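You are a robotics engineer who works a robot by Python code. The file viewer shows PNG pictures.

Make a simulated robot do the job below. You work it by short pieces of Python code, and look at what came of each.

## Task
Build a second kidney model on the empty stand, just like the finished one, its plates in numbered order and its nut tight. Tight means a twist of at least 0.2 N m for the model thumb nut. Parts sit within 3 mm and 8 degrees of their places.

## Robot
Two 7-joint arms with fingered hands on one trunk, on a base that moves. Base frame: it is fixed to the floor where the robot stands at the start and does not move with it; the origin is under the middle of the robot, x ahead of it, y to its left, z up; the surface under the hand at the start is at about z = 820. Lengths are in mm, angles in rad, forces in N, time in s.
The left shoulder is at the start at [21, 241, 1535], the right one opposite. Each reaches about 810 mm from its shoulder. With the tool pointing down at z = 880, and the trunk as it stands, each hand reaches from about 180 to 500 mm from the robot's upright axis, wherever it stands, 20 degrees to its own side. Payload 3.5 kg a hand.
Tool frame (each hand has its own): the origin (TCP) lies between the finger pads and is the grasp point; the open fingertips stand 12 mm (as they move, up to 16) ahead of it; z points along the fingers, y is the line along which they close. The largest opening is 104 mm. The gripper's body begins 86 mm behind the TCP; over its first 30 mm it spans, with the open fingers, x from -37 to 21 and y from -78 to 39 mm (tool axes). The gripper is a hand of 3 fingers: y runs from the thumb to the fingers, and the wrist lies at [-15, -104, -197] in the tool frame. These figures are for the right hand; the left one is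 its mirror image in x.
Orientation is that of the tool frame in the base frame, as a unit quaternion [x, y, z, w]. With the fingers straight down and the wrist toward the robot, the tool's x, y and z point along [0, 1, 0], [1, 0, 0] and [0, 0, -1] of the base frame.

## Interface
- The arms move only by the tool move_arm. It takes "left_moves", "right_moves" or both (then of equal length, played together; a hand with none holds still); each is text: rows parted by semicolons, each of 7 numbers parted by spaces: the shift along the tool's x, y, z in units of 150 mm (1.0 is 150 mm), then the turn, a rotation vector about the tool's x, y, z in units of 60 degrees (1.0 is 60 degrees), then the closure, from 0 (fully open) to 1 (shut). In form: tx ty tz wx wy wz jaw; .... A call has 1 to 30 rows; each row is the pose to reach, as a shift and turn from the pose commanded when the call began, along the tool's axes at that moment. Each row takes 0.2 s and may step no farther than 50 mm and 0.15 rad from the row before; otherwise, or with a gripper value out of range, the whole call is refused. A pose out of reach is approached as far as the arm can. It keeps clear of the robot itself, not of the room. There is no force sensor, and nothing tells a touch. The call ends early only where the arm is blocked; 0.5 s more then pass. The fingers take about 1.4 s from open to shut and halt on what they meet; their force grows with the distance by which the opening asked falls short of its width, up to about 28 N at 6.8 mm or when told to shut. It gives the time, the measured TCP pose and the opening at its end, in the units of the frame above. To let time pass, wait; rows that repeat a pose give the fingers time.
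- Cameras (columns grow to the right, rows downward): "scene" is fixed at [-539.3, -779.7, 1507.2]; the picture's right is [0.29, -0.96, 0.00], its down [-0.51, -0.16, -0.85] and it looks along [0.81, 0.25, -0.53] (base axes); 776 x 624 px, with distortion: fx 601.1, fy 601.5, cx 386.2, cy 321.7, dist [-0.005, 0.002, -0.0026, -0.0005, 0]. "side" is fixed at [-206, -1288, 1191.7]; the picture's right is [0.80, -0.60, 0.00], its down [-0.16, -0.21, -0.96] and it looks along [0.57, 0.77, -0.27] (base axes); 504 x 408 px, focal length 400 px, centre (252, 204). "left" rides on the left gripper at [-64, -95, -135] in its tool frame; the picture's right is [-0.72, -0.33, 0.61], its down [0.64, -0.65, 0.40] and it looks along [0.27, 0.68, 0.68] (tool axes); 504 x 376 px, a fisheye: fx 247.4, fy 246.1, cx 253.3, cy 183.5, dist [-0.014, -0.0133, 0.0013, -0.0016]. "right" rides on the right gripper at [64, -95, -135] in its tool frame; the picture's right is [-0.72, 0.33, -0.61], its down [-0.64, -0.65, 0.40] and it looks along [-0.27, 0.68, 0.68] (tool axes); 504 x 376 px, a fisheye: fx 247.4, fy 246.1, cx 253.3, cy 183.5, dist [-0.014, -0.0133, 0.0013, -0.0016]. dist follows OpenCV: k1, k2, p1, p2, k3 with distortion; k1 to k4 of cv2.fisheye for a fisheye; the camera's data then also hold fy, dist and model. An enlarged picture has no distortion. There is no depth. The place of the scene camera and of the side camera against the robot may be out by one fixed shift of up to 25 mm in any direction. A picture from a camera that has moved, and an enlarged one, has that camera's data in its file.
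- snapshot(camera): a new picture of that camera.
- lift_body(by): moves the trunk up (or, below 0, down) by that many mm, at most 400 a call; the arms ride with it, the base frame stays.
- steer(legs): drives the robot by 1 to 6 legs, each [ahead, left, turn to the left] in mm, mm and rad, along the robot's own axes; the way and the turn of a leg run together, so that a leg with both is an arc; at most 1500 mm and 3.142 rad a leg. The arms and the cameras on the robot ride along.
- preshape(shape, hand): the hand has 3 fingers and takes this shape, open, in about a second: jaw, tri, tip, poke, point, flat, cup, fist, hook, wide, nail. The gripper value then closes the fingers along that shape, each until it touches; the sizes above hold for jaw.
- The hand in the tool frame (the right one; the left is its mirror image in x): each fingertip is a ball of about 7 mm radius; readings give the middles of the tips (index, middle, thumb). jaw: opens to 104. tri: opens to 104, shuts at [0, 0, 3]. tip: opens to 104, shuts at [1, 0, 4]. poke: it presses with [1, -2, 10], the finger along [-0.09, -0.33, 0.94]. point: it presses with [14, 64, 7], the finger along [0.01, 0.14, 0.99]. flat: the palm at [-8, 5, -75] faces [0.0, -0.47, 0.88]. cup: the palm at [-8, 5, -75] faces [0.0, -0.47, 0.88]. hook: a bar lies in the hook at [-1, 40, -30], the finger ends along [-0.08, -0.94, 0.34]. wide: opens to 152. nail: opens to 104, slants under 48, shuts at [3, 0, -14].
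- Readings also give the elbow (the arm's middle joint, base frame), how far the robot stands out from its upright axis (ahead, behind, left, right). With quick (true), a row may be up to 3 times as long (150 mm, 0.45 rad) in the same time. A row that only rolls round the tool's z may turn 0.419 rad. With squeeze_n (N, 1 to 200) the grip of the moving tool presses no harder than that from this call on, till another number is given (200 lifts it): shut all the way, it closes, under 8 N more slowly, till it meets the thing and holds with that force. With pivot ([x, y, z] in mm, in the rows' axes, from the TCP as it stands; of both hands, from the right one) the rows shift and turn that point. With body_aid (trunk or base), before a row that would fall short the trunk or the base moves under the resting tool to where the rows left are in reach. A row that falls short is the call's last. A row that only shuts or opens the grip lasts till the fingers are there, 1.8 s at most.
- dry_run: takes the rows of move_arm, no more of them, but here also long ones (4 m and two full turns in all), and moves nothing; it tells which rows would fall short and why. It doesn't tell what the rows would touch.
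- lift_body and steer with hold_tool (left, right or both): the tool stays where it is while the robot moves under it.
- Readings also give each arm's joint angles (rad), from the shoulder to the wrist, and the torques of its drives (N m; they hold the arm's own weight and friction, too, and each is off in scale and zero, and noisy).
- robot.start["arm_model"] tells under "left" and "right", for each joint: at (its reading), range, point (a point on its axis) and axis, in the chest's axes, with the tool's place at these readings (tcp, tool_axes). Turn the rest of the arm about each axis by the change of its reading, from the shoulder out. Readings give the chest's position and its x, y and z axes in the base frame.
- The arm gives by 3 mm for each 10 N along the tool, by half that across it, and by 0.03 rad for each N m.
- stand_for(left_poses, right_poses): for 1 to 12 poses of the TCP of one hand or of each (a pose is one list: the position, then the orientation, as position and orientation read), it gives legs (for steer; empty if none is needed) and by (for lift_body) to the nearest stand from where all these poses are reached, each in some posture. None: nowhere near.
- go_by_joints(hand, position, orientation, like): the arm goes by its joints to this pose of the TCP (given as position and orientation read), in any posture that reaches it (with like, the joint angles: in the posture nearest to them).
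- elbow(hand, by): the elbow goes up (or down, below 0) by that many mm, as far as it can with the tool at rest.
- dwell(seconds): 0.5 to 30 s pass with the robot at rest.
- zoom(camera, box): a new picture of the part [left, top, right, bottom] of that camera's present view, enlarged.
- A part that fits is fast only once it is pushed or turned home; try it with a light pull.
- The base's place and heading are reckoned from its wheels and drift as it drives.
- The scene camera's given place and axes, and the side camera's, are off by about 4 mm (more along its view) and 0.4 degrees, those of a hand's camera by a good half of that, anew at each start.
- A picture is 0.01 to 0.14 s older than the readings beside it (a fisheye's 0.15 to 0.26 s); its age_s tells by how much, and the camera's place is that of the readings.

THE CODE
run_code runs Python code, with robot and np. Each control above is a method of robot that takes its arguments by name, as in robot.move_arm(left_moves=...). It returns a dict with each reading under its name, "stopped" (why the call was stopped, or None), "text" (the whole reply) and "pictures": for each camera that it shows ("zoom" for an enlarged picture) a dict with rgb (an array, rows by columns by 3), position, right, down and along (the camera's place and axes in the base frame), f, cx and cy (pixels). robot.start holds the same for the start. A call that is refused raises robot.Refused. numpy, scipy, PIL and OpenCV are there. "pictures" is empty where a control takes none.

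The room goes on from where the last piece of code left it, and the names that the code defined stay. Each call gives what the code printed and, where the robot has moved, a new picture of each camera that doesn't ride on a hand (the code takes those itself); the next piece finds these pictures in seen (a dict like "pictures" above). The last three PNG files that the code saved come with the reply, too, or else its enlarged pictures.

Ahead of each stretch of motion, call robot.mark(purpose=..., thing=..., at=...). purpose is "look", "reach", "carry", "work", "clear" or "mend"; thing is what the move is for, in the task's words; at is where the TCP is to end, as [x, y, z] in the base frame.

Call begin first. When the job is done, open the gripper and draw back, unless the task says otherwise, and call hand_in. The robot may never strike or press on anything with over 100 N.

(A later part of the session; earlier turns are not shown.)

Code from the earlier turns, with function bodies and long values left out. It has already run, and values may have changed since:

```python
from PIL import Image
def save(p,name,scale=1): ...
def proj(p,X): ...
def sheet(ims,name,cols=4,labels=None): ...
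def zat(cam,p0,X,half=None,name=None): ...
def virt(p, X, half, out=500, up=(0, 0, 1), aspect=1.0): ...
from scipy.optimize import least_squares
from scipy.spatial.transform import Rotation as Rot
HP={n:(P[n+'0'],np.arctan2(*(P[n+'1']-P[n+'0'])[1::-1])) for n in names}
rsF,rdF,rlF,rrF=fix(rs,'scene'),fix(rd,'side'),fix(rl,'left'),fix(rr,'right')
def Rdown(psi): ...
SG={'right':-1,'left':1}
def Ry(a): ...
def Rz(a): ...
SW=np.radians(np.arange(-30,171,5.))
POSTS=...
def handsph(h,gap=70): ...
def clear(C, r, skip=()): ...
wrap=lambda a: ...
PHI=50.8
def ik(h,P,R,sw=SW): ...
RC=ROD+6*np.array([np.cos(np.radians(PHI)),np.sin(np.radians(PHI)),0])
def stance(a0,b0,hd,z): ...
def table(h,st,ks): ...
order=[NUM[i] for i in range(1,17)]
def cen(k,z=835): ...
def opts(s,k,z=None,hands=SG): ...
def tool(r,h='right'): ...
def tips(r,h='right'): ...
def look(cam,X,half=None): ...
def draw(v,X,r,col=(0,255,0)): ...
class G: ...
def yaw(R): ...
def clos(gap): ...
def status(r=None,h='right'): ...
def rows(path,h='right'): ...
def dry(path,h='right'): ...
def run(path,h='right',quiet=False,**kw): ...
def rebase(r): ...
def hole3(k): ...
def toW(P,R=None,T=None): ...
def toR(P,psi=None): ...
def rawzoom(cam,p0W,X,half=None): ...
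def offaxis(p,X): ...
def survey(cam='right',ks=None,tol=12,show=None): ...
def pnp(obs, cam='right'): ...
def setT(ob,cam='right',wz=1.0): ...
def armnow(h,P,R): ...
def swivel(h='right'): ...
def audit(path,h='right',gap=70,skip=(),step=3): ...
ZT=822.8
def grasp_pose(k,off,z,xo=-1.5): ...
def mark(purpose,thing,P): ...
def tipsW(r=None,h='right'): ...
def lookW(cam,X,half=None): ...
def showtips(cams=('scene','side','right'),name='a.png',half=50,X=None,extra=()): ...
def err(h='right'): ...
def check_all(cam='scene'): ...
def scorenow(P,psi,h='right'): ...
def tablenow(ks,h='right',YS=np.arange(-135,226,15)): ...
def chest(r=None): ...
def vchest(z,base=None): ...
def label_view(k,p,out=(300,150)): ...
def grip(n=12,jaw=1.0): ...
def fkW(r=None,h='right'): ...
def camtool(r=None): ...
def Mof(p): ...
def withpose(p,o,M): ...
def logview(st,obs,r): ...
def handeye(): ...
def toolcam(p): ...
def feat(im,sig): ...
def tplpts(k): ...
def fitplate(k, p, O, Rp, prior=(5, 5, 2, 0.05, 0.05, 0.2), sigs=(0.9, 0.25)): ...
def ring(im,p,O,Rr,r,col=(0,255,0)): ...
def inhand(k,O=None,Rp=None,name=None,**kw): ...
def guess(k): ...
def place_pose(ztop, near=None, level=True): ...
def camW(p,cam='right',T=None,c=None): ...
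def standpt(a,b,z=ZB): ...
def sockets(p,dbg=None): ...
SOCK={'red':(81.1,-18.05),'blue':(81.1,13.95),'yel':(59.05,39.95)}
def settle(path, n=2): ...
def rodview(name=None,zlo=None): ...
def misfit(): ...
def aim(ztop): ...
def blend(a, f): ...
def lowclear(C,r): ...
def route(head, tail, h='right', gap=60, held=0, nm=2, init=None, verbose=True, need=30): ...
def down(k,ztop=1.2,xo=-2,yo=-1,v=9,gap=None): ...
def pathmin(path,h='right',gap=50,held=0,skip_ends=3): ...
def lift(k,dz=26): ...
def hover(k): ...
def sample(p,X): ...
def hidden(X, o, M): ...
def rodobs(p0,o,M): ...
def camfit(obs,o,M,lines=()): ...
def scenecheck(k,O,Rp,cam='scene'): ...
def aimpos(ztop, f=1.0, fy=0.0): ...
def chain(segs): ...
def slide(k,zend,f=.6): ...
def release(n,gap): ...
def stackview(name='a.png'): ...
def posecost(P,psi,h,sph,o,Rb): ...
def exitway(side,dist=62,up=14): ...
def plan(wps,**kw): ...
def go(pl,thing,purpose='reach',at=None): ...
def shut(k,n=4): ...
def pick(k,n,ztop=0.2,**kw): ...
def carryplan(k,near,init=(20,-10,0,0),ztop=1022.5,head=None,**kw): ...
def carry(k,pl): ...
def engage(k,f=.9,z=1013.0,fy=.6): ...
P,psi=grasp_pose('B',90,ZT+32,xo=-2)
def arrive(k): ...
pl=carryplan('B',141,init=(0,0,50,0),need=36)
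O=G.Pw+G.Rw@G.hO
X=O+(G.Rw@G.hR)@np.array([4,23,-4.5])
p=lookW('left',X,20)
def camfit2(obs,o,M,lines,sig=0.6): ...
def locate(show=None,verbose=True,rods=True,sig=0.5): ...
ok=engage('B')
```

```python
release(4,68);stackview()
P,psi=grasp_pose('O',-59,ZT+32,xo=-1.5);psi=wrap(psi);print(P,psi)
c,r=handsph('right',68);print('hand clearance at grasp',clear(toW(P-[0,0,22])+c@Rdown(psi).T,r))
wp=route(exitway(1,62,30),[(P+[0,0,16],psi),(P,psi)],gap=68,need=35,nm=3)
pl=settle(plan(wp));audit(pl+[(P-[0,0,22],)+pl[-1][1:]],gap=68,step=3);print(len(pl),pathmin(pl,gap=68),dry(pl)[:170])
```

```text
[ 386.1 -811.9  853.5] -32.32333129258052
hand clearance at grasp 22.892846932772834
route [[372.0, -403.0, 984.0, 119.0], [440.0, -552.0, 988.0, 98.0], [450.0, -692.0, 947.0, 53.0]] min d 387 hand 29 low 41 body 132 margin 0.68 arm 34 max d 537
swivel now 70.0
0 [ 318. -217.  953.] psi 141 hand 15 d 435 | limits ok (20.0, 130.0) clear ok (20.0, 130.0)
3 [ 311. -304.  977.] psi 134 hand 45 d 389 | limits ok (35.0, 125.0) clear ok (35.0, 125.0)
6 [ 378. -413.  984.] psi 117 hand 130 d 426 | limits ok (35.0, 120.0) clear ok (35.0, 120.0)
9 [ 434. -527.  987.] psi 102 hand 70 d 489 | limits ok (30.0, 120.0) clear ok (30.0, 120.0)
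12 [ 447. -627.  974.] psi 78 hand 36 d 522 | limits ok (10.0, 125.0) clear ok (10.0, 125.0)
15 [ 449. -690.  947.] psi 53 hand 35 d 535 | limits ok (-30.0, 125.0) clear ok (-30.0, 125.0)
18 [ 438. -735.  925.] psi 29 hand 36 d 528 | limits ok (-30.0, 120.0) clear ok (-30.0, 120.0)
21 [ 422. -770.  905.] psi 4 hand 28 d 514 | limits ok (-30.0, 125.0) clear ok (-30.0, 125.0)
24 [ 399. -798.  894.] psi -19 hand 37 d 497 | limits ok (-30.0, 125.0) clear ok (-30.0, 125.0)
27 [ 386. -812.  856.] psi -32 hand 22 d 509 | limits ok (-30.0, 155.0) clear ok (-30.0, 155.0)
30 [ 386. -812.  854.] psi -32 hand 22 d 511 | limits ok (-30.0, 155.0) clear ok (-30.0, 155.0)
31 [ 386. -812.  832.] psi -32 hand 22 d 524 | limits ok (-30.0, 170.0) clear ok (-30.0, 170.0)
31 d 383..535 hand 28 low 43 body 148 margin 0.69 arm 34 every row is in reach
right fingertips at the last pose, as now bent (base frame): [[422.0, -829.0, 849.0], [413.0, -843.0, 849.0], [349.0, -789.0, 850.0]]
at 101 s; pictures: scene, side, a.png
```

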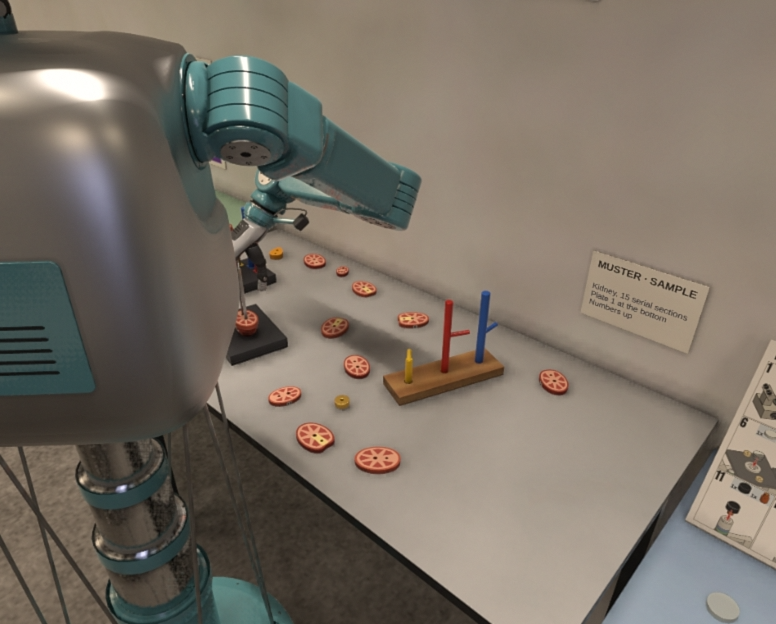

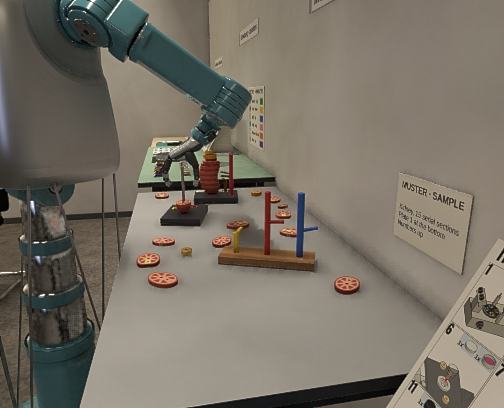

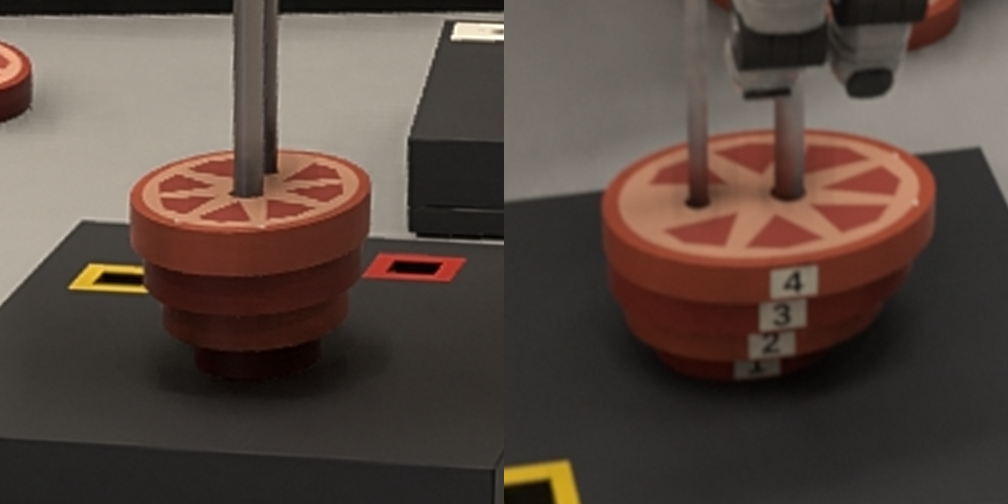

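```python
P,psi=grasp_pose('O',-57,ZT+32,xo=-1.5);psi=wrap(psi)
wp=exitway(1,62,30)+[([335,-450,1020],85),([378,-660,1050],22),([390,-795,1015],-18),(P+[0,0,70],psi),(P,psi)]
pl=settle(plan(wp));audit(pl+[(P-[0,0,22],)+pl[-1][1:]],gap=68,step=3);s=pathmin(pl,gap=68);print(len(pl),s,dry(pl)[:170])
```

```text
swivel now 70.0
0 [ 317. -217.  954.] psi 141 hand 16 d 435 | limits ok (20.0, 130.0) clear ok (20.0, 130.0)
3 [ 291. -313.  985.] psi 134 hand 64 d 365 | limits ok (35.0, 120.0) clear ok (35.0, 120.0)
6 [ 314. -385. 1005.] psi 108 hand 114 d 345 | limits ok (30.0, 110.0) clear ok (30.0, 110.0)
9 [ 336. -454. 1021.] psi 83 hand 109 d 340 | limits ok (25.0, 95.0) clear ok (25.0, 95.0)
12 [ 356. -538. 1037.] psi 58 hand 48 d 351 | limits ok (20.0, 170.0) clear ok (20.0, 170.0)
15 [ 372. -622. 1048.] psi 33 hand 51 d 370 | limits ok (10.0, 170.0) clear ok (10.0, 170.0)
18 [ 383. -710. 1046.] psi 8 hand 56 d 399 | limits ok (-15.0, 80.0) clear ok (-15.0, 80.0)
21 [ 390. -793. 1017.] psi -16 hand 47 d 439 | limits ok (-30.0, 85.0) clear ok (-30.0, 85.0)
24 [ 386. -812.  897.] psi -30 hand 41 d 488 | limits ok (-30.0, 120.0) clear ok (-30.0, 120.0)
27 [ 386. -812.  854.] psi -30 hand 26 d 512 | limits ok (-30.0, 155.0) clear ok (-30.0, 155.0)
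30 [ 386. -812.  832.] psi -30 hand 26 d 526 | limits ok (-30.0, 170.0) clear ok (-30.0, 170.0)
30 d 340..512 hand 41 low 54 body 130 margin 0.52 arm 114 every row is in reach
right fingertips at the last pose, as now bent (base frame): [[422.0, -827.0, 849.0], [414.0, -842.0, 849.0], [348.0, -791.0, 850.0]]
at 101 s; pictures: scene, side
```

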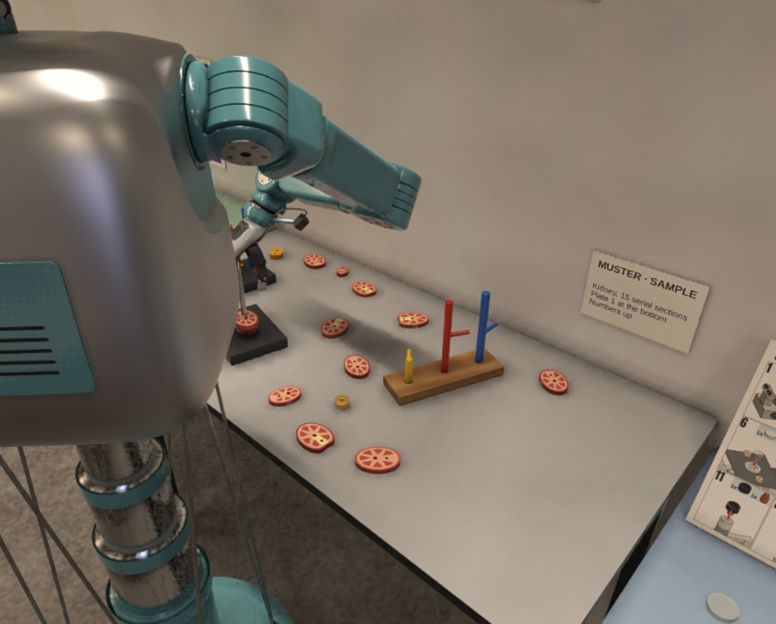

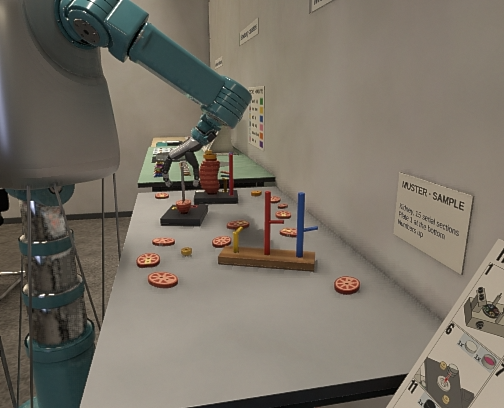

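```python
go(pl,'plate 5',at=P-[0,0,22]);arrive('O')
X=np.array([370,-700,980.]);sheet([virt(look(c,X,90),X,110,out=600)['rgb'] for c in ('scene','side')],'b.png',2)
pick('O',5,xo=-1.5)
Image.fromarray(G.him).save('a.png')
```

```text
t 107.5 stop None P [ 384.4 -810.   852.2] yaw -30.41 tilt [-0.3, -0.17] gap 67.5 tips [[5.7, 40.4, 3.8], [-11.2, 40.6, 4.2], [0.4, -42.3, 1.9]] 
   q [0.003, 1.48, -1.206, 1.204, 2.686, 0.237, -0.309] elb [172.8, -702.1, 1297.0] chest [-51.5, -214.7, 1353.0] base [-63.9, -216.6, 0.379]
swivel 95.0
in hand O O [-3.29, 0.49, 23.09] dir 33.03 tilt [-0.21, -0.16] rms 0.012 seen 0.91
 off expected [ 0.6  2.  -0. ]
 gap 51.6 still closing
 gap 48.8 [[5.7, 34.0, 4.3], [-10.9, 29.7, 4.2], [0.2, -31.8, 3.1]]
in hand O O [-3.98, -1.44, 1.94] dir 32.19 tilt [0.2, -0.01] rms 0.014 seen 0.75
in hand O O [-4.08, -1.34, 1.5] dir 31.86 tilt [1.06, 0.29] rms 0.013 seen 0.76
 gap 49.1 [[5.7, 34.0, 4.3], [-11.7, 29.5, 4.4], [0.2, -31.8, 3.1]]
at 111 s; pictures: scene, side, b.png, a.png
```

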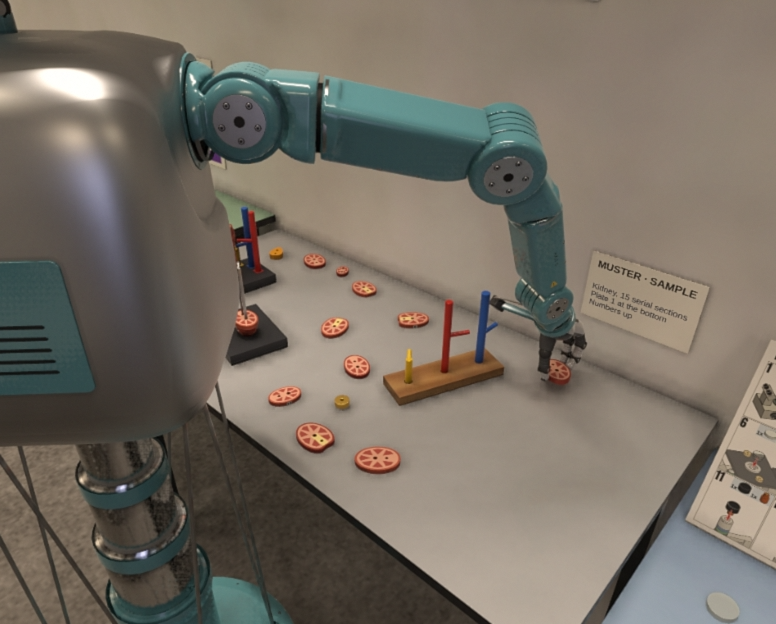

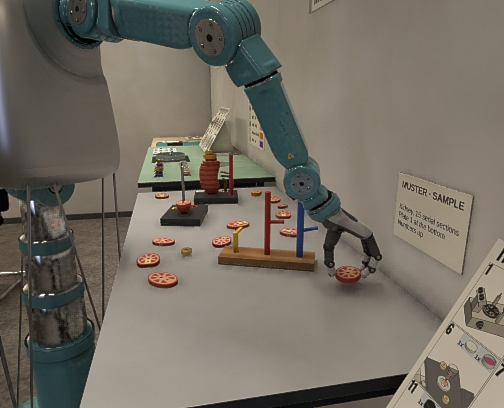

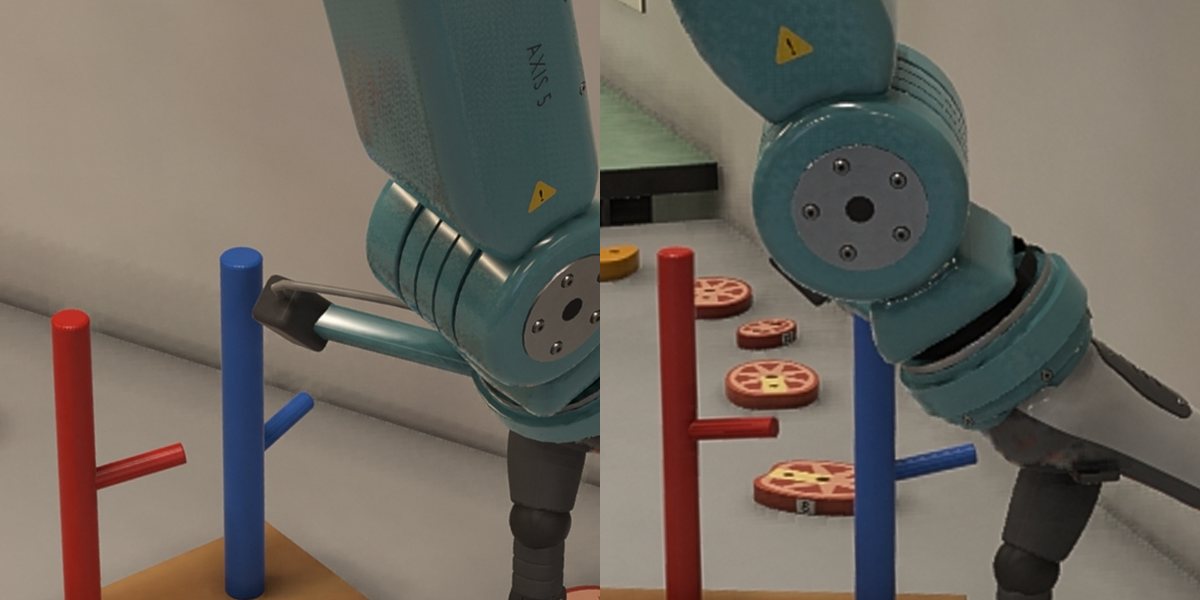

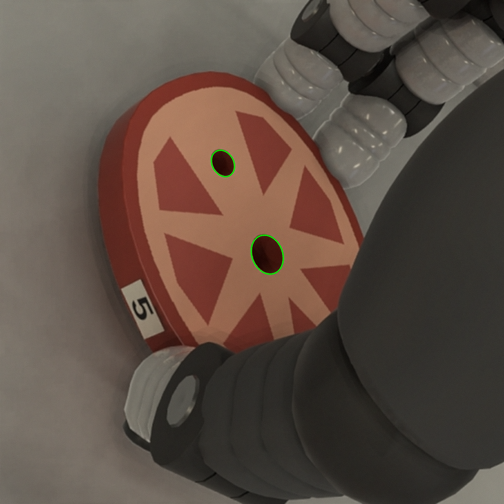

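```python
P0=G.cmd['right'][0];ps=G.psi['right']
pl=carryplan('O',-7,init=(70,0,0,0),head=[(P0+[2,0,70],ps),(P0+[8,15,150],ps+3),([405,-720,1050],ps+10)],need=36);audit(pl,gap=50,step=2)
```

```text
route [[436.0, -549.0, 1045.0, -17.0], [418.0, -374.0, 1049.0, -13.0]] min d 284 hand 24 low 178 body 105 margin 0.38 arm 112 max d 368
24 d 284..503 hand 26 low 136 body 108 margin 0.38 arm 115 right hand would fall short: row 11, 12, 13, 14, 15, 16, 17, 18, 19, 20, 21, 22, 23, 24 (row 11: joint 2, 5 at its end (1 is at the shoulder); short by 38.0 mm and 0.017 
swivel now 100.0
0 [ 389. -813.  871.] psi -30 hand 27 d 503 | limits ok (-30.0, 155.0) clear ok (-30.0, 155.0)
2 [ 392. -812.  941.] psi -30 hand 47 d 468 | limits ok (-30.0, 100.0) clear ok (-30.0, 100.0)
4 [ 398. -788. 1020.] psi -25 hand 52 d 426 | limits ok (-30.0, 170.0) clear ok (-30.0, 170.0)
6 [ 407. -712. 1050.] psi -20 hand 53 d 373 | limits ok (-30.0, 80.0) clear ok (-30.0, 80.0)
8 [ 429. -630. 1046.] psi -18 hand 61 d 341 | limits ok (-30.0, 165.0) clear ok (-30.0, 165.0)
10 [ 436. -547. 1045.] psi -16 hand 104 d 312 | limits ok (-30.0, 90.0) clear ok (-30.0, 90.0)
12 [ 431. -462. 1047.] psi -15 hand 155 d 291 | limits ok (-30.0, 105.0) clear ok (-30.0, 105.0)
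14 [ 418. -379. 1049.] psi -13 hand 164 d 284 | limits ok (-20.0, 115.0) clear ok (-20.0, 115.0)
16 [ 389. -300. 1046.] psi -10 hand 85 d 284 | limits ok (-20.0, 125.0) clear ok (-20.0, 125.0)
18 [ 342. -231. 1041.] psi -7 hand 27 d 289 | limits ok (-20.0, 140.0) clear ok (-20.0, 140.0)
20 [ 324. -209. 1026.] psi -6 hand 23 d 299 | limits ok (-20.0, 140.0) clear ok (-20.0, 140.0)
22 [ 324. -209. 1023.] psi -6 hand 22 d 300 | limits ok (-20.0, 140.0) clear ok (-20.0, 140.0)
23 [ 324. -209. 1023.] psi -6 hand 22 d 300 | limits ok (-20.0, 140.0) clear ok (-20.0, 140.0)
at 111 s; pictures: scene, side
```

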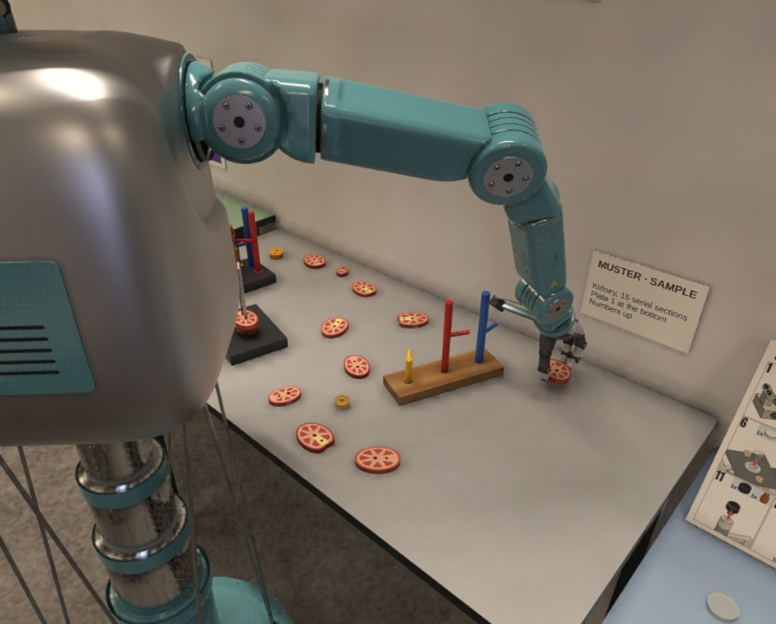

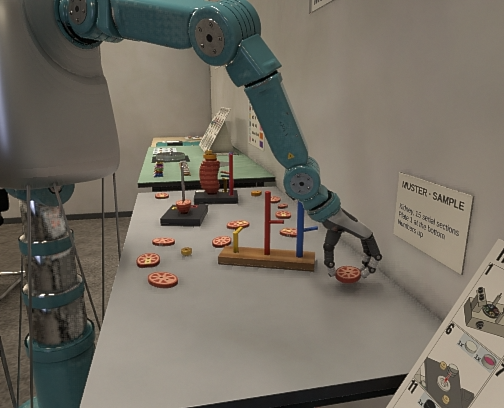

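```python
hv=place_pose(1022.5,near=-7);hv=(hv[0],hv[1],hv[2]*.6);tail=[(hv[0]+[0,0,13],hv[1],hv[2]),hv]
out=[]
for y1,y2,y3,y4 in [(-18,22,40,25),(-10,30,50,30),(-25,0,15,10),(-18,10,30,20),(-5,40,60,35),(-30,-40,-35,-20),(-35,-60,-45,-20)]:
  for x2 in (378,420):
    wp=[(P0+[0,0,50],ps),([392,-797,1010],y1),([x2,-660,1050],y2),([x2+10,-500,1045],y3),([x2-10,-330,1045],y4)]+tail
    pl=settle(plan(wp));print((y1,y2,y3,y4,x2),len(pl),pathmin(pl,gap=50,held=33),dry(pl)[:18],dry(pl).split('(')[1][:50] if '(row' in dry(pl) else '')
```

```text
(-18, 22, 40, 25, 378) 26 d 251..503 hand 23 low 136 body 99 margin 0.41 arm 113 every row is in re 
(-18, 22, 40, 25, 420) 26 d 278..503 hand 26 low 136 body 108 margin 0.43 arm 113 every row is in re 
(-10, 30, 50, 30, 378) 26 d 252..502 hand 23 low 138 body 99 margin 0.42 arm 113 every row is in re 
(-10, 30, 50, 30, 420) 26 d 277..502 hand 26 low 138 body 107 margin 0.43 arm 114 every row is in re 
(-25, 0, 15, 10, 378) 23 d 246..502 hand 23 low 139 body 103 margin 0.42 arm 112 right hand would f row 14: joint 2, 5 at its end 
(-25, 0, 15, 10, 420) 24 d 281..503 hand 27 low 136 body 110 margin 0.43 arm 113 right hand would f row 14: joint 2, 5 at its end 
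(-18, 10, 30, 20, 378) 24 d 250..503 hand 22 low 137 body 101 margin 0.42 arm 112 right hand would f row 15: joint 2, 5 at its end 
(-18, 10, 30, 20, 420) 24 d 278..503 hand 26 low 138 body 111 margin 0.43 arm 112 every row is in re 
(-5, 40, 60, 35, 378) 28 d 253..502 hand 23 low 131 body 98 margin 0.41 arm 114 every row is in re 
(-5, 40, 60, 35, 420) 28 d 276..502 hand 26 low 131 body 105 margin 0.43 arm 114 every row is in re 
(-30, -40, -35, -20, 378) 23 d 257..502 hand 24 low 139 body 102 margin 0.31 arm 130 right hand would f row 8: joint 2, 5 at its end 
(-30, -40, -35, -20, 420) 24 d 294..503 hand 26 low 136 body 109 margin 0.37 arm 128 right hand would f row 8: joint 2, 5 at its end 
(-35, -60, -45, -20, 378) 23 d 261..502 hand 24 low 141 body 102 margin 0.24 arm 130 right hand would f row 7: joint 2, 5 at its end 
(-35, -60, -45, -20, 420) 24 d 294..503 hand 27 low 137 body 109 margin 0.34 arm 129 right hand would f row 7: joint 2, 5 at its end
at 111 s; pictures: scene, side
```

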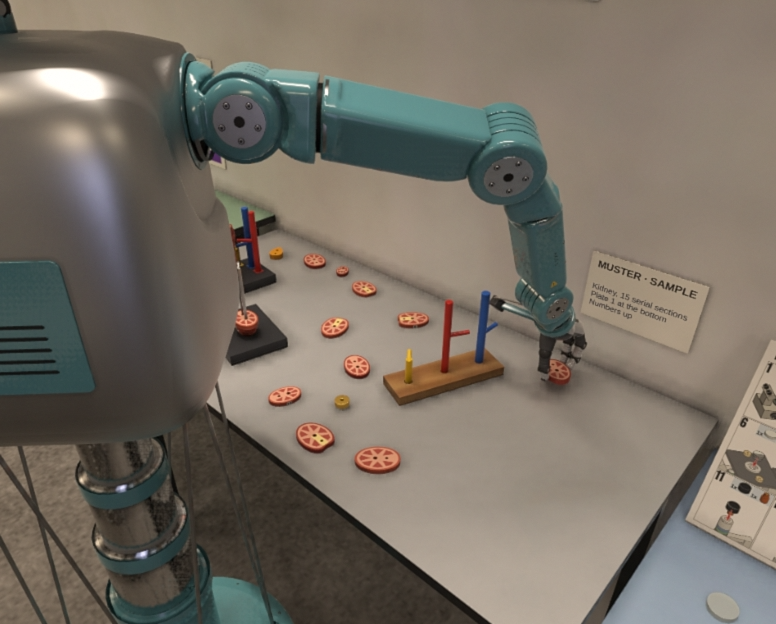

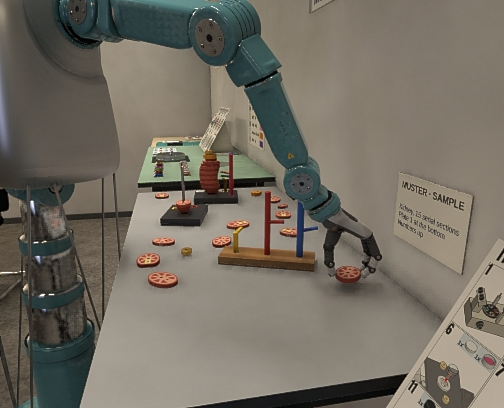

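```python
y1,y2,y3,y4,x2=-10,30,48,28,420
wp=[(P0+[0,0,50],ps),([392,-797,1012],y1),([x2,-660,1052],y2),([x2+10,-500,1045],y3),([x2-10,-330,1045],y4)]+tail
pl=settle(plan(wp));carry('O',pl)
```

```text
t 117.2 stop None P [ 323.4 -209.3 1023.3] yaw -6.65 tilt [0.12, 0.72] gap 47.2 tips [[6.3, 33.1, 4.5], [-11.7, 29.5, 4.4], [0.9, -32.3, 3.2]] 
   q [1.225, 0.567, -1.709, 2.265, 0.564, -1.897, 2.152] elb [335.6, -467.1, 1246.9] chest [-50.5, -214.0, 1352.0] base [-63.9, -216.6, 0.379]
swivel 85.0
in hand O O [-3.64, -1.91, 2.15] dir 31.76 tilt [0.18, 0.28] rms 0.017 seen 0.74
 cam off [-1.02, -0.75, 0.78] [0.09, 0.03, 0.06] rms 0.078 sd [0.13, 0.13] ['C', 'D', 'I', 'blue', 'red', 'yel'] rod pts 21 stand [322.66, -218.0] 50.87
 big hole off [-0.76, 1.47] top z 1022.5 yaw off 0.17 tilt [-0.38, -0.4]
at 117 s; pictures: scene, side, a.png
```

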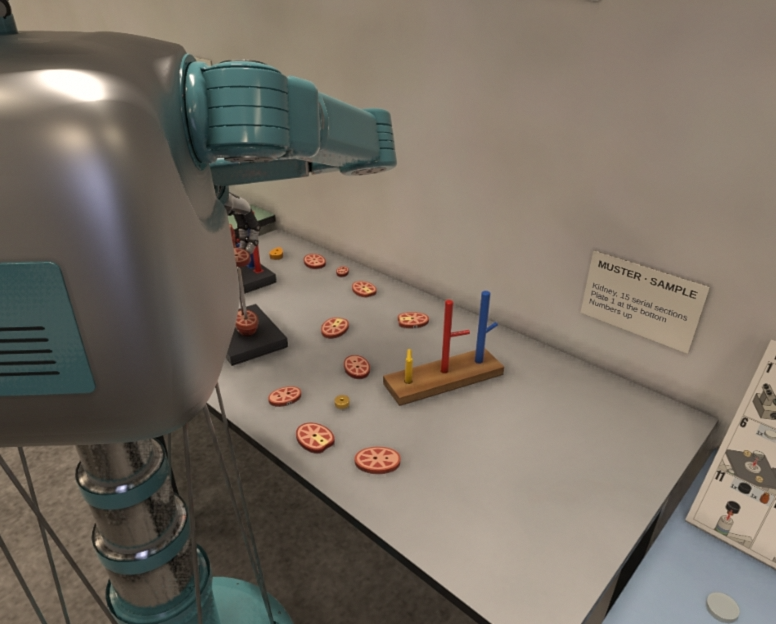

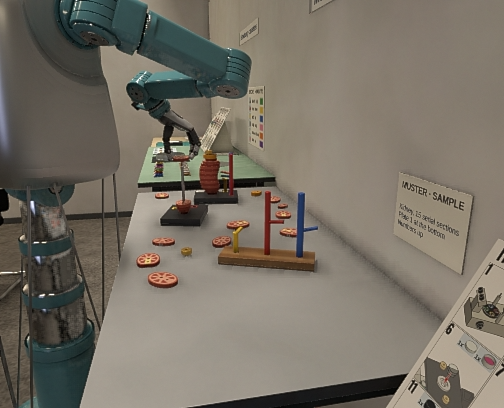

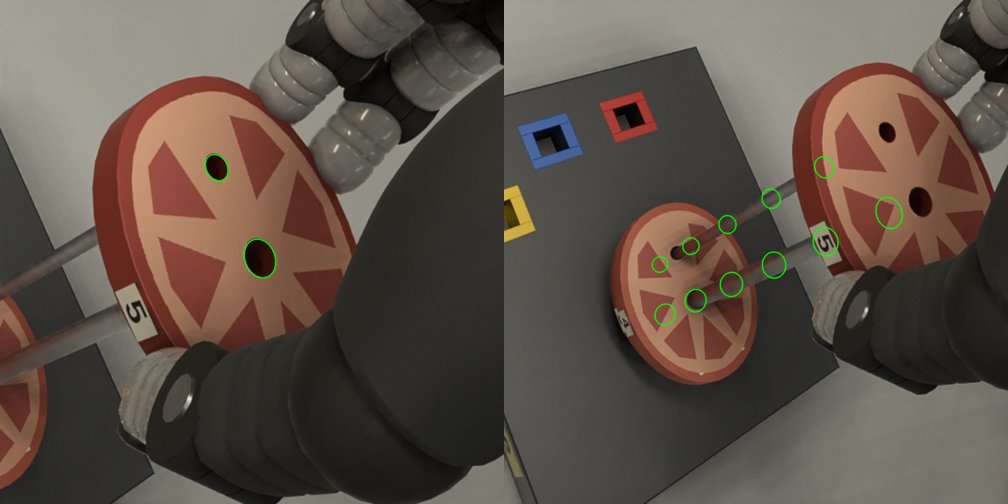

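```python
ok=engage('O');print(ok)
if ok: slide('O',941)
```

```text
in hand O O [-3.64, -1.9, 2.18] dir 31.74 tilt [0.16, 0.29] rms 0.016 seen 0.75
 cam off [0.27, -0.55, 1.06] [0.05, 0.17, 0.18] rms 0.156 sd [0.13, 0.13] ['C', 'D', 'I', 'blue', 'red', 'yel'] rod pts 19 stand [322.81, -217.75] 50.77
 big hole off [0.56, -0.6] top z 1013.1 yaw off 0.31 tilt [-0.27, -0.51]
 shift in grip 0.04 mm, 0.03 deg
True
in hand O O [-3.67, -1.62, 2.38] dir 31.03 tilt [1.4, -0.1] rms 0.039 seen 0.67
at 120 s; pictures: scene, side, a.png
```

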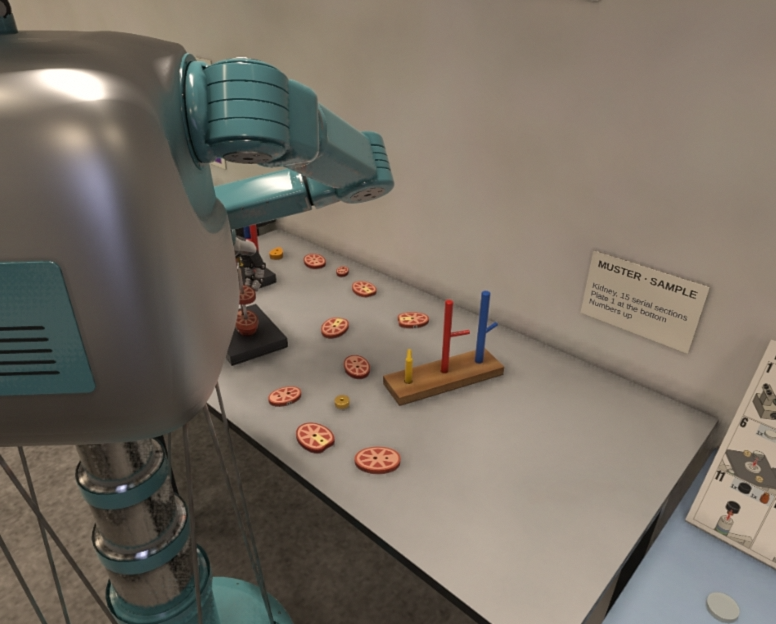

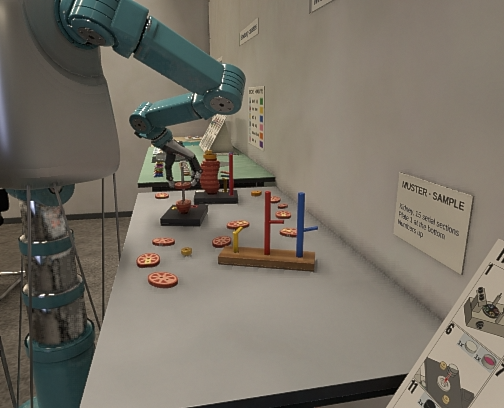

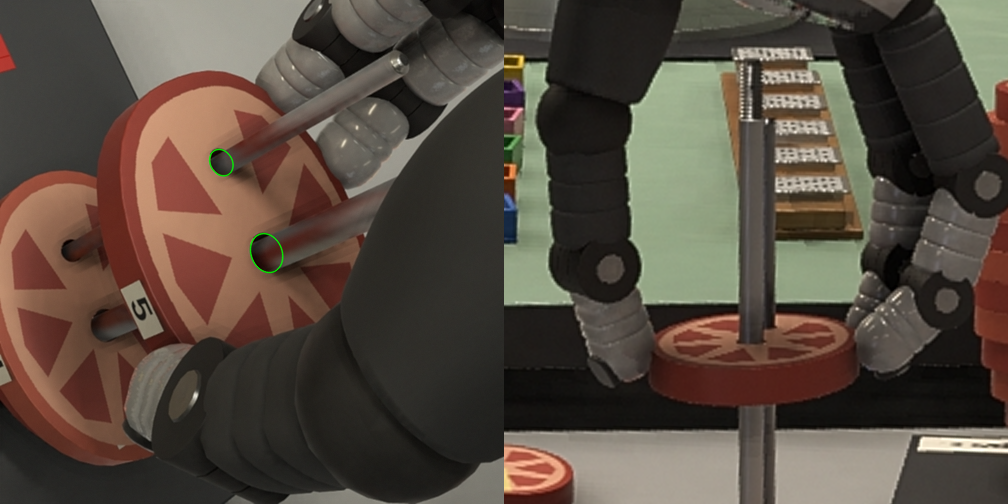

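```python
release(5,68);stackview()
_so=sockets
def sockets(p,dbg=None): return {n:v for n,v in _so(p).items() if abs(v[2]-18.72)<0.3}
def sc2(P,psi,ch,h='right'):
    o,Rb=ch;R=Rdown(psi);s=ik(h,Rb.T@(P-o),Rb.T@R,SW[6:29:2])
    if s is None: return -1
    q,E,W,mg,d=s;S=np.array([20,240.5*SG[h],0])
    C=np.stack([S+(E-S)*0.75,E,E+(W-E)*.3,E+(W-E)*.55,E+(W-E)*.8,np.tile(W,(len(E),1))],1);r=np.array([58,72,58,45,45,48])
    self_=(np.hypot(C[...,0],C[...,1])-np.interp(C[...,2],[-450,-350,-250,0,100],[150,185,180,150,100])-r).min(1)
    return np.minimum(np.minimum(mg*100,clear(C@Rb.T+o,r)),np.minimum(self_+15,577-d)).max()
def vch(st,z):
    f=np.interp(z,[1200,1272,1352,1534],[1.5,1,.48,0]);th=np.radians(st[2])
    return np.array([st[0]+27*f*np.cos(th),st[1]+27*f*np.sin(th),z]),Rz(th)@Ry(0.08*f)
c,r=handsph('right');ks=order[6:];OF=[-110,-90,-70,70,90,110];ZS_=(1270,1350,1430)
HC={(k,o):clear(cen(k)+c@Rdown(np.degrees(HP[k][1])+o).T,r) for k in ks for o in OF}
RES={}
for a0 in (0,35):
 for b0 in range(-100,151,50):
  for hd in (0,10,20,30,45):
    st=stance(a0,b0,hd,0);chs={z:vch(st,z) for z in ZS_}
    plc={(o,z):min(sc2(np.r_[RC[:2],zz],PHI+o,chs[z]) for zz in (1030,950)) for o in OF for z in ZS_}
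    RES[a0,b0,hd]={k:max((min(HC[k,o],sc2(cen(k),np.degrees(HP[k][1])+o,chs[z]),plc[o,z2])-(6 if z!=z2 else 0),o,z,z2) for o in OF if HC[k,o]>0 for z in ZS_ for z2 in ZS_ if z2>=z) for k in ks}
for sub in (ks,[k for k in ks if k!='H']):
  print(sub)
  for s in sorted(RES,key=lambda s:-sum(min(RES[s][k][0],15) for k in sub))[:4]: print(s,' '.join('%s:%d(%d,%d,%d)'%((k,)+RES[s][k][:2]+(RES[s][k][2]//10,RES[s][k][3]//10)) for k in ks))
```

```text
['A', 'H', 'K', 'G', 'C', 'L', 'I', 'J', 'D', 'cap']
(35, 100, 10) A:25(70,143,143) H:-1(-70,143,143) K:47(110,143,143) G:44(110,127,143) C:16(110,135,135) L:40(70,127,143) I:27(70,135,135) J:45(110,143,143) D:18(90,127,127) cap:18(110,127,127)
(35, 100, 20) A:33(70,143,143) H:-1(-70,143,143) K:35(110,143,143) G:33(90,135,143) C:16(110,135,135) L:20(70,127,143) I:25(70,135,143) J:39(90,143,143) D:20(90,135,135) cap:29(90,127,143)
(0, 0, 30) A:47(110,143,143) H:-1(-70,143,143) K:22(110,143,143) G:41(110,135,143) C:16(110,135,135) L:34(70,135,143) I:26(70,135,143) J:40(110,143,143) D:14(90,127,143) cap:15(110,127,127)
(0, 0, 45) A:26(90,143,143) H:-1(-70,143,143) K:15(110,143,143) G:24(70,143,143) C:14(70,135,135) L:18(70,127,143) I:18(70,135,143) J:26(90,143,143) D:16(90,135,135) cap:20(90,127,143)
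['A', 'K', 'G', 'C', 'L', 'I', 'J', 'D', 'cap']
(35, 100, 10) A:25(70,143,143) H:-1(-70,143,143) K:47(110,143,143) G:44(110,127,143) C:16(110,135,135) L:40(70,127,143) I:27(70,135,135) J:45(110,143,143) D:18(90,127,127) cap:18(110,127,127)
(35, 100, 20) A:33(70,143,143) H:-1(-70,143,143) K:35(110,143,143) G:33(90,135,143) C:16(110,135,135) L:20(70,127,143) I:25(70,135,143) J:39(90,143,143) D:20(90,135,135) cap:29(90,127,143)
(0, 0, 30) A:47(110,143,143) H:-1(-70,143,143) K:22(110,143,143) G:41(110,135,143) C:16(110,135,135) L:34(70,135,143) I:26(70,135,143) J:40(110,143,143) D:14(90,127,143) cap:15(110,127,127)
(0, 0, 45) A:26(90,143,143) H:-1(-70,143,143) K:15(110,143,143) G:24(70,143,143) C:14(70,135,135) L:18(70,127,143) I:18(70,135,143) J:26(90,143,143) D:16(90,135,135) cap:20(90,127,143)
at 122 s; pictures: scene, side, a.png
```

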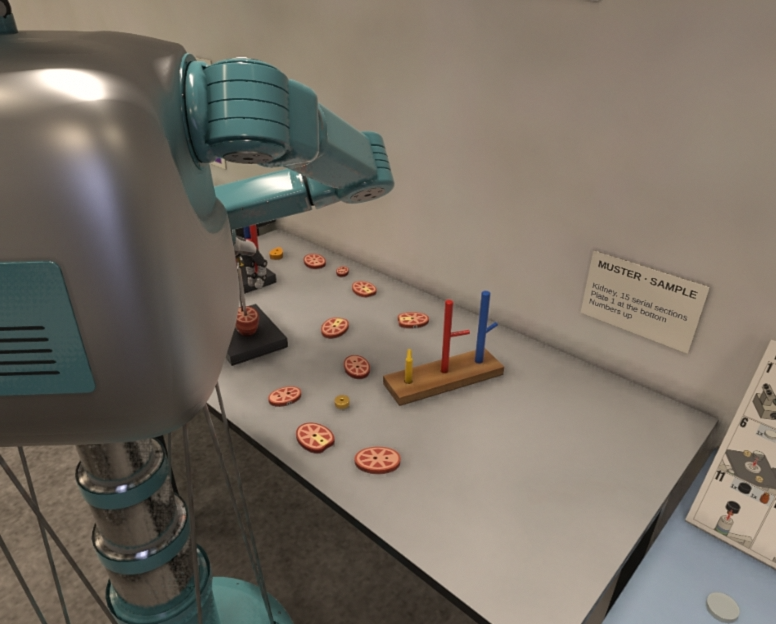

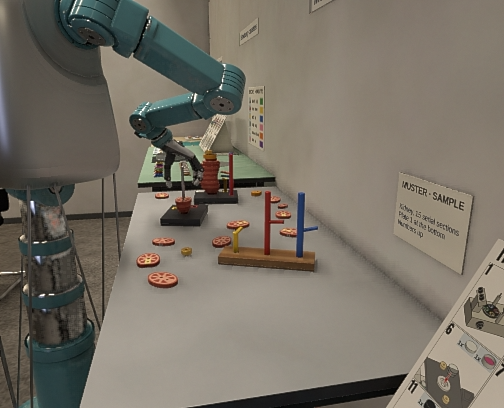

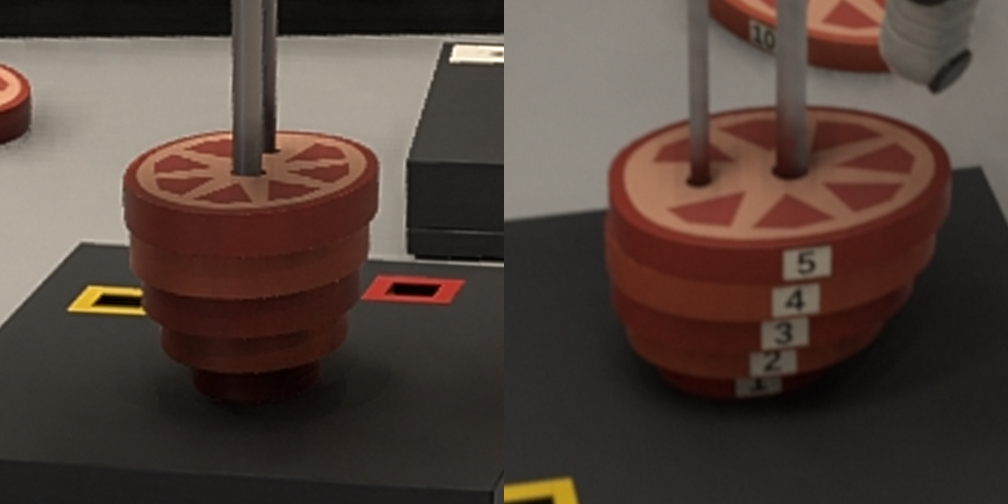

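```python
R2={}
OF2=[-120,-110,-90,-70,-60,60,70,90,110,120];k2=['A','H','K','G']
c,r=handsph('right');HC2={(k,o):clear(cen(k)+c@Rdown(np.degrees(HP[k][1])+o).T,r) for k in k2 for o in OF2}
for a0 in (-20,10,35):
 for b0 in range(-250,101,50):
  for hd in (-20,-10,0,10,20,30,45):
    st=stance(a0,b0,hd,0)
    for z in (1350,1410):
        ch=vch(st,z);plc={o:min(sc2(np.r_[RC[:2],zz],PHI+o,ch) for zz in (1030,950)) for o in OF2}
        R2[a0,b0,hd,z]={k:max((min(HC2[k,o],sc2(cen(k),np.degrees(HP[k][1])+o,ch),plc[o])-0.3*abs(abs(o)-90),o) for o in OF2 if HC2[k,o]>0) for k in k2}
for s in sorted(R2,key=lambda s:-min(R2[s][k][0] for k in 'AH'))[:8]: print(s,' '.join('%s:%d(%d)'%((k,)+R2[s][k]) for k in k2))
P,psi=grasp_pose('F',98,ZT+32,xo=-2);psi=wrap(psi);print(P,psi)
wp=route(exitway(-1,66,30),[(P+[0,0,16],psi),(P,psi)],gap=68,need=36,init=(0,0,20,0))
pl=settle(plan(wp));audit(pl+[(P-[0,0,22],)+pl[-1][1:]],gap=68,step=2);print(len(pl),pathmin(pl,gap=68),dry(pl+[(P-[0,0,23],)+pl[-1][1:]])[:170])
```

```text
(35, -100, 30, 1410) A:14(120) H:12(-120) K:12(-120) G:40(90)
(35, -200, 45, 1350) A:22(120) H:10(-120) K:8(-110) G:33(120)
(10, -150, 45, 1410) A:20(120) H:10(-120) K:10(-120) G:40(90)
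(10, -200, 45, 1350) A:24(120) H:10(-120) K:10(-120) G:40(120)
(-20, -100, 20, 1350) A:24(120) H:9(-90) K:9(-90) G:50(90)
(-20, -150, 30, 1350) A:14(120) H:9(-90) K:9(-90) G:56(90)
(35, -150, 30, 1350) A:15(120) H:9(-120) K:9(-120) G:41(120)
(35, -150, 45, 1410) A:19(120) H:8(-120) K:8(-120) G:33(110)
[ 604.4 -356.1  853.5] -29.034848070100907
route [[413.0, -302.0, 937.0, -14.0], [509.0, -329.0, 903.0, -22.0]] min d 292 hand 39 low 30 body 95 margin 0.33 arm 92 max d 531
swivel now 85.0
0 [ 324. -218.  952.] psi -6 hand 15 d 332 | limits ok (-25.0, 130.0) clear ok (-25.0, 130.0)
2 [ 321. -278.  970.] psi -7 hand 56 d 286 | limits ok (-25.0, 125.0) clear ok (-25.0, 125.0)
4 [ 396. -297.  943.] psi -12 hand 45 d 345 | limits ok (-20.0, 125.0) clear ok (-20.0, 125.0)
6 [ 471. -318.  917.] psi -18 hand 61 d 412 | limits ok (-25.0, 130.0) clear ok (-25.0, 130.0)
8 [ 545. -339.  890.] psi -24 hand 95 d 484 | limits ok (-30.0, 135.0) clear ok (-30.0, 135.0)
10 [ 604. -356.  867.] psi -29 hand 35 d 544 | limits ok (-30.0, 140.0) clear ok (-30.0, 140.0)
12 [ 604. -356.  854.] psi -29 hand 35 d 552 | limits ok (-30.0, 140.0) clear ok (-30.0, 140.0)
14 [ 604. -356.  854.] psi -29 hand 35 d 552 | limits ok (-30.0, 140.0) clear ok (-30.0, 140.0)
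15 [ 604. -356.  832.] psi -29 hand 35 d 564 | limits ok (-30.0, 140.0) clear ok (-30.0, 140.0)
15 d 286..552 hand 40 low 35 body 124 margin 0.40 arm 93 every row is in reach
right fingertips at the last pose, as now bent (base frame): [[643.0, -371.0, 826.0], [634.0, -386.0, 826.0], [566.0, -336.0, 827.0]]
at 122 s; pictures: scene, side
```

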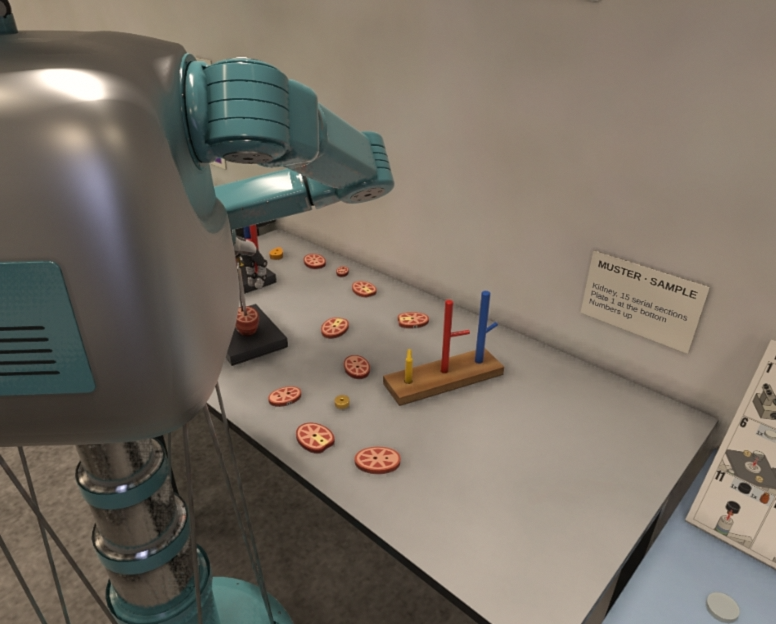

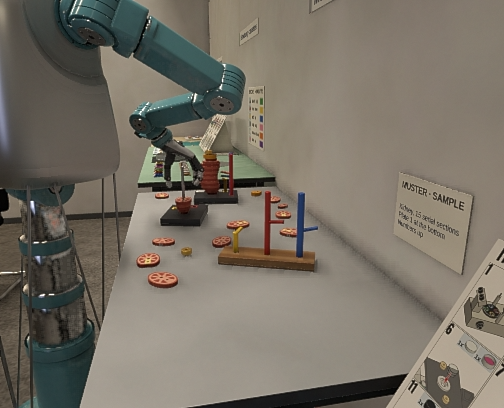

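```python
go(pl,'plate 6',at=P-[0,0,22]);arrive('F');pick('F',6)
pl=carryplan('F',149,init=(0,0,40,0),need=36);audit(pl,gap=50,step=3)
```

```text
t 124.6 stop None P [ 601.2 -357.2  854. ] yaw -29.17 tilt [-0.12, 0.2] gap 70.7 tips [[6.9, 40.4, 4.8], [-10.9, 41.1, 3.8], [-0.5, -41.2, 3.4]] 
   q [1.075, 0.522, -1.686, 0.855, 0.658, -0.946, 1.752] elb [321.5, -457.0, 1209.7] chest [-51.3, -213.6, 1353.0] base [-63.9, -216.6, 0.379]
swivel 100.0
in hand F O [1.15, 1.29, 22.58] dir -172.10 tilt [-0.02, -0.14] rms 0.013 seen 0.93
 off expected [ 1.7  1.1 -0.5]
 gap 56.8 still closing
 gap 49.8 [[6.3, 30.1, 4.8], [-11.1, 29.4, 3.9], [0.2, -35.5, 3.1]]
in hand F O [-1.49, -2.96, 2.09] dir -172.10 tilt [0.11, 0.16] rms 0.015 seen 0.75
in hand F O [-2.33, -4.19, 1.98] dir -172.98 tilt [-1.17, 0.28] rms 0.013 seen 0.73
 gap 44.8 [[6.0, 26.2, 3.6], [-10.5, 27.1, 3.3], [-0.7, -36.4, 3.1]]
route [[497.0, -292.0, 966.0, 31.0], [404.0, -238.0, 1049.0, 90.0]] min d 384 hand 27 low 25 body 165 margin 0.79 arm 113 max d 529
27 d 384..544 hand 29 low 58 body 163 margin 0.78 arm 113 every row is in reach
right fingertips at the last pose, as now bent (base frame): [[292.0, -204.0, 1019.0], [300.0, -189.0, 1019.0], [348.0, -231.0, 1020.0]]
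swivel now 100.0
0 [ 602. -353.  863.] psi -26 hand 48 d 544 | limits ok (-30.0, 140.0) clear ok (-30.0, 140.0)
3 [ 560. -328.  904.] psi -4 hand 93 d 480 | limits ok (-30.0, 135.0) clear ok (-30.0, 135.0)
6 [ 516. -303.  947.] psi 20 hand 99 d 428 | limits ok (-30.0, 130.0) clear ok (-30.0, 130.0)
9 [ 475. -278.  990.] psi 44 hand 123 d 397 | limits ok (-30.0, 125.0) clear ok (-30.0, 125.0)
12 [ 436. -254. 1033.] psi 69 hand 106 d 384 | limits ok (-20.0, 125.0) clear ok (-20.0, 125.0)
15 [ 399. -236. 1049.] psi 93 hand 67 d 390 | limits ok (10.0, 125.0) clear ok (10.0, 125.0)
18 [ 362. -223. 1048.] psi 118 hand 34 d 402 | limits ok (20.0, 130.0) clear ok (20.0, 130.0)
21 [ 326. -214. 1043.] psi 142 hand 33 d 412 | limits ok (35.0, 130.0) clear ok (35.0, 130.0)
24 [ 318. -213. 1023.] psi 148 hand 19 d 419 | limits ok (35.0, 130.0) clear ok (35.0, 130.0)
26 [ 318. -213. 1023.] psi 148 hand 19 d 419 | limits ok (35.0, 130.0) clear ok (35.0, 130.0)
at 129 s; pictures: scene, side, a.png
```

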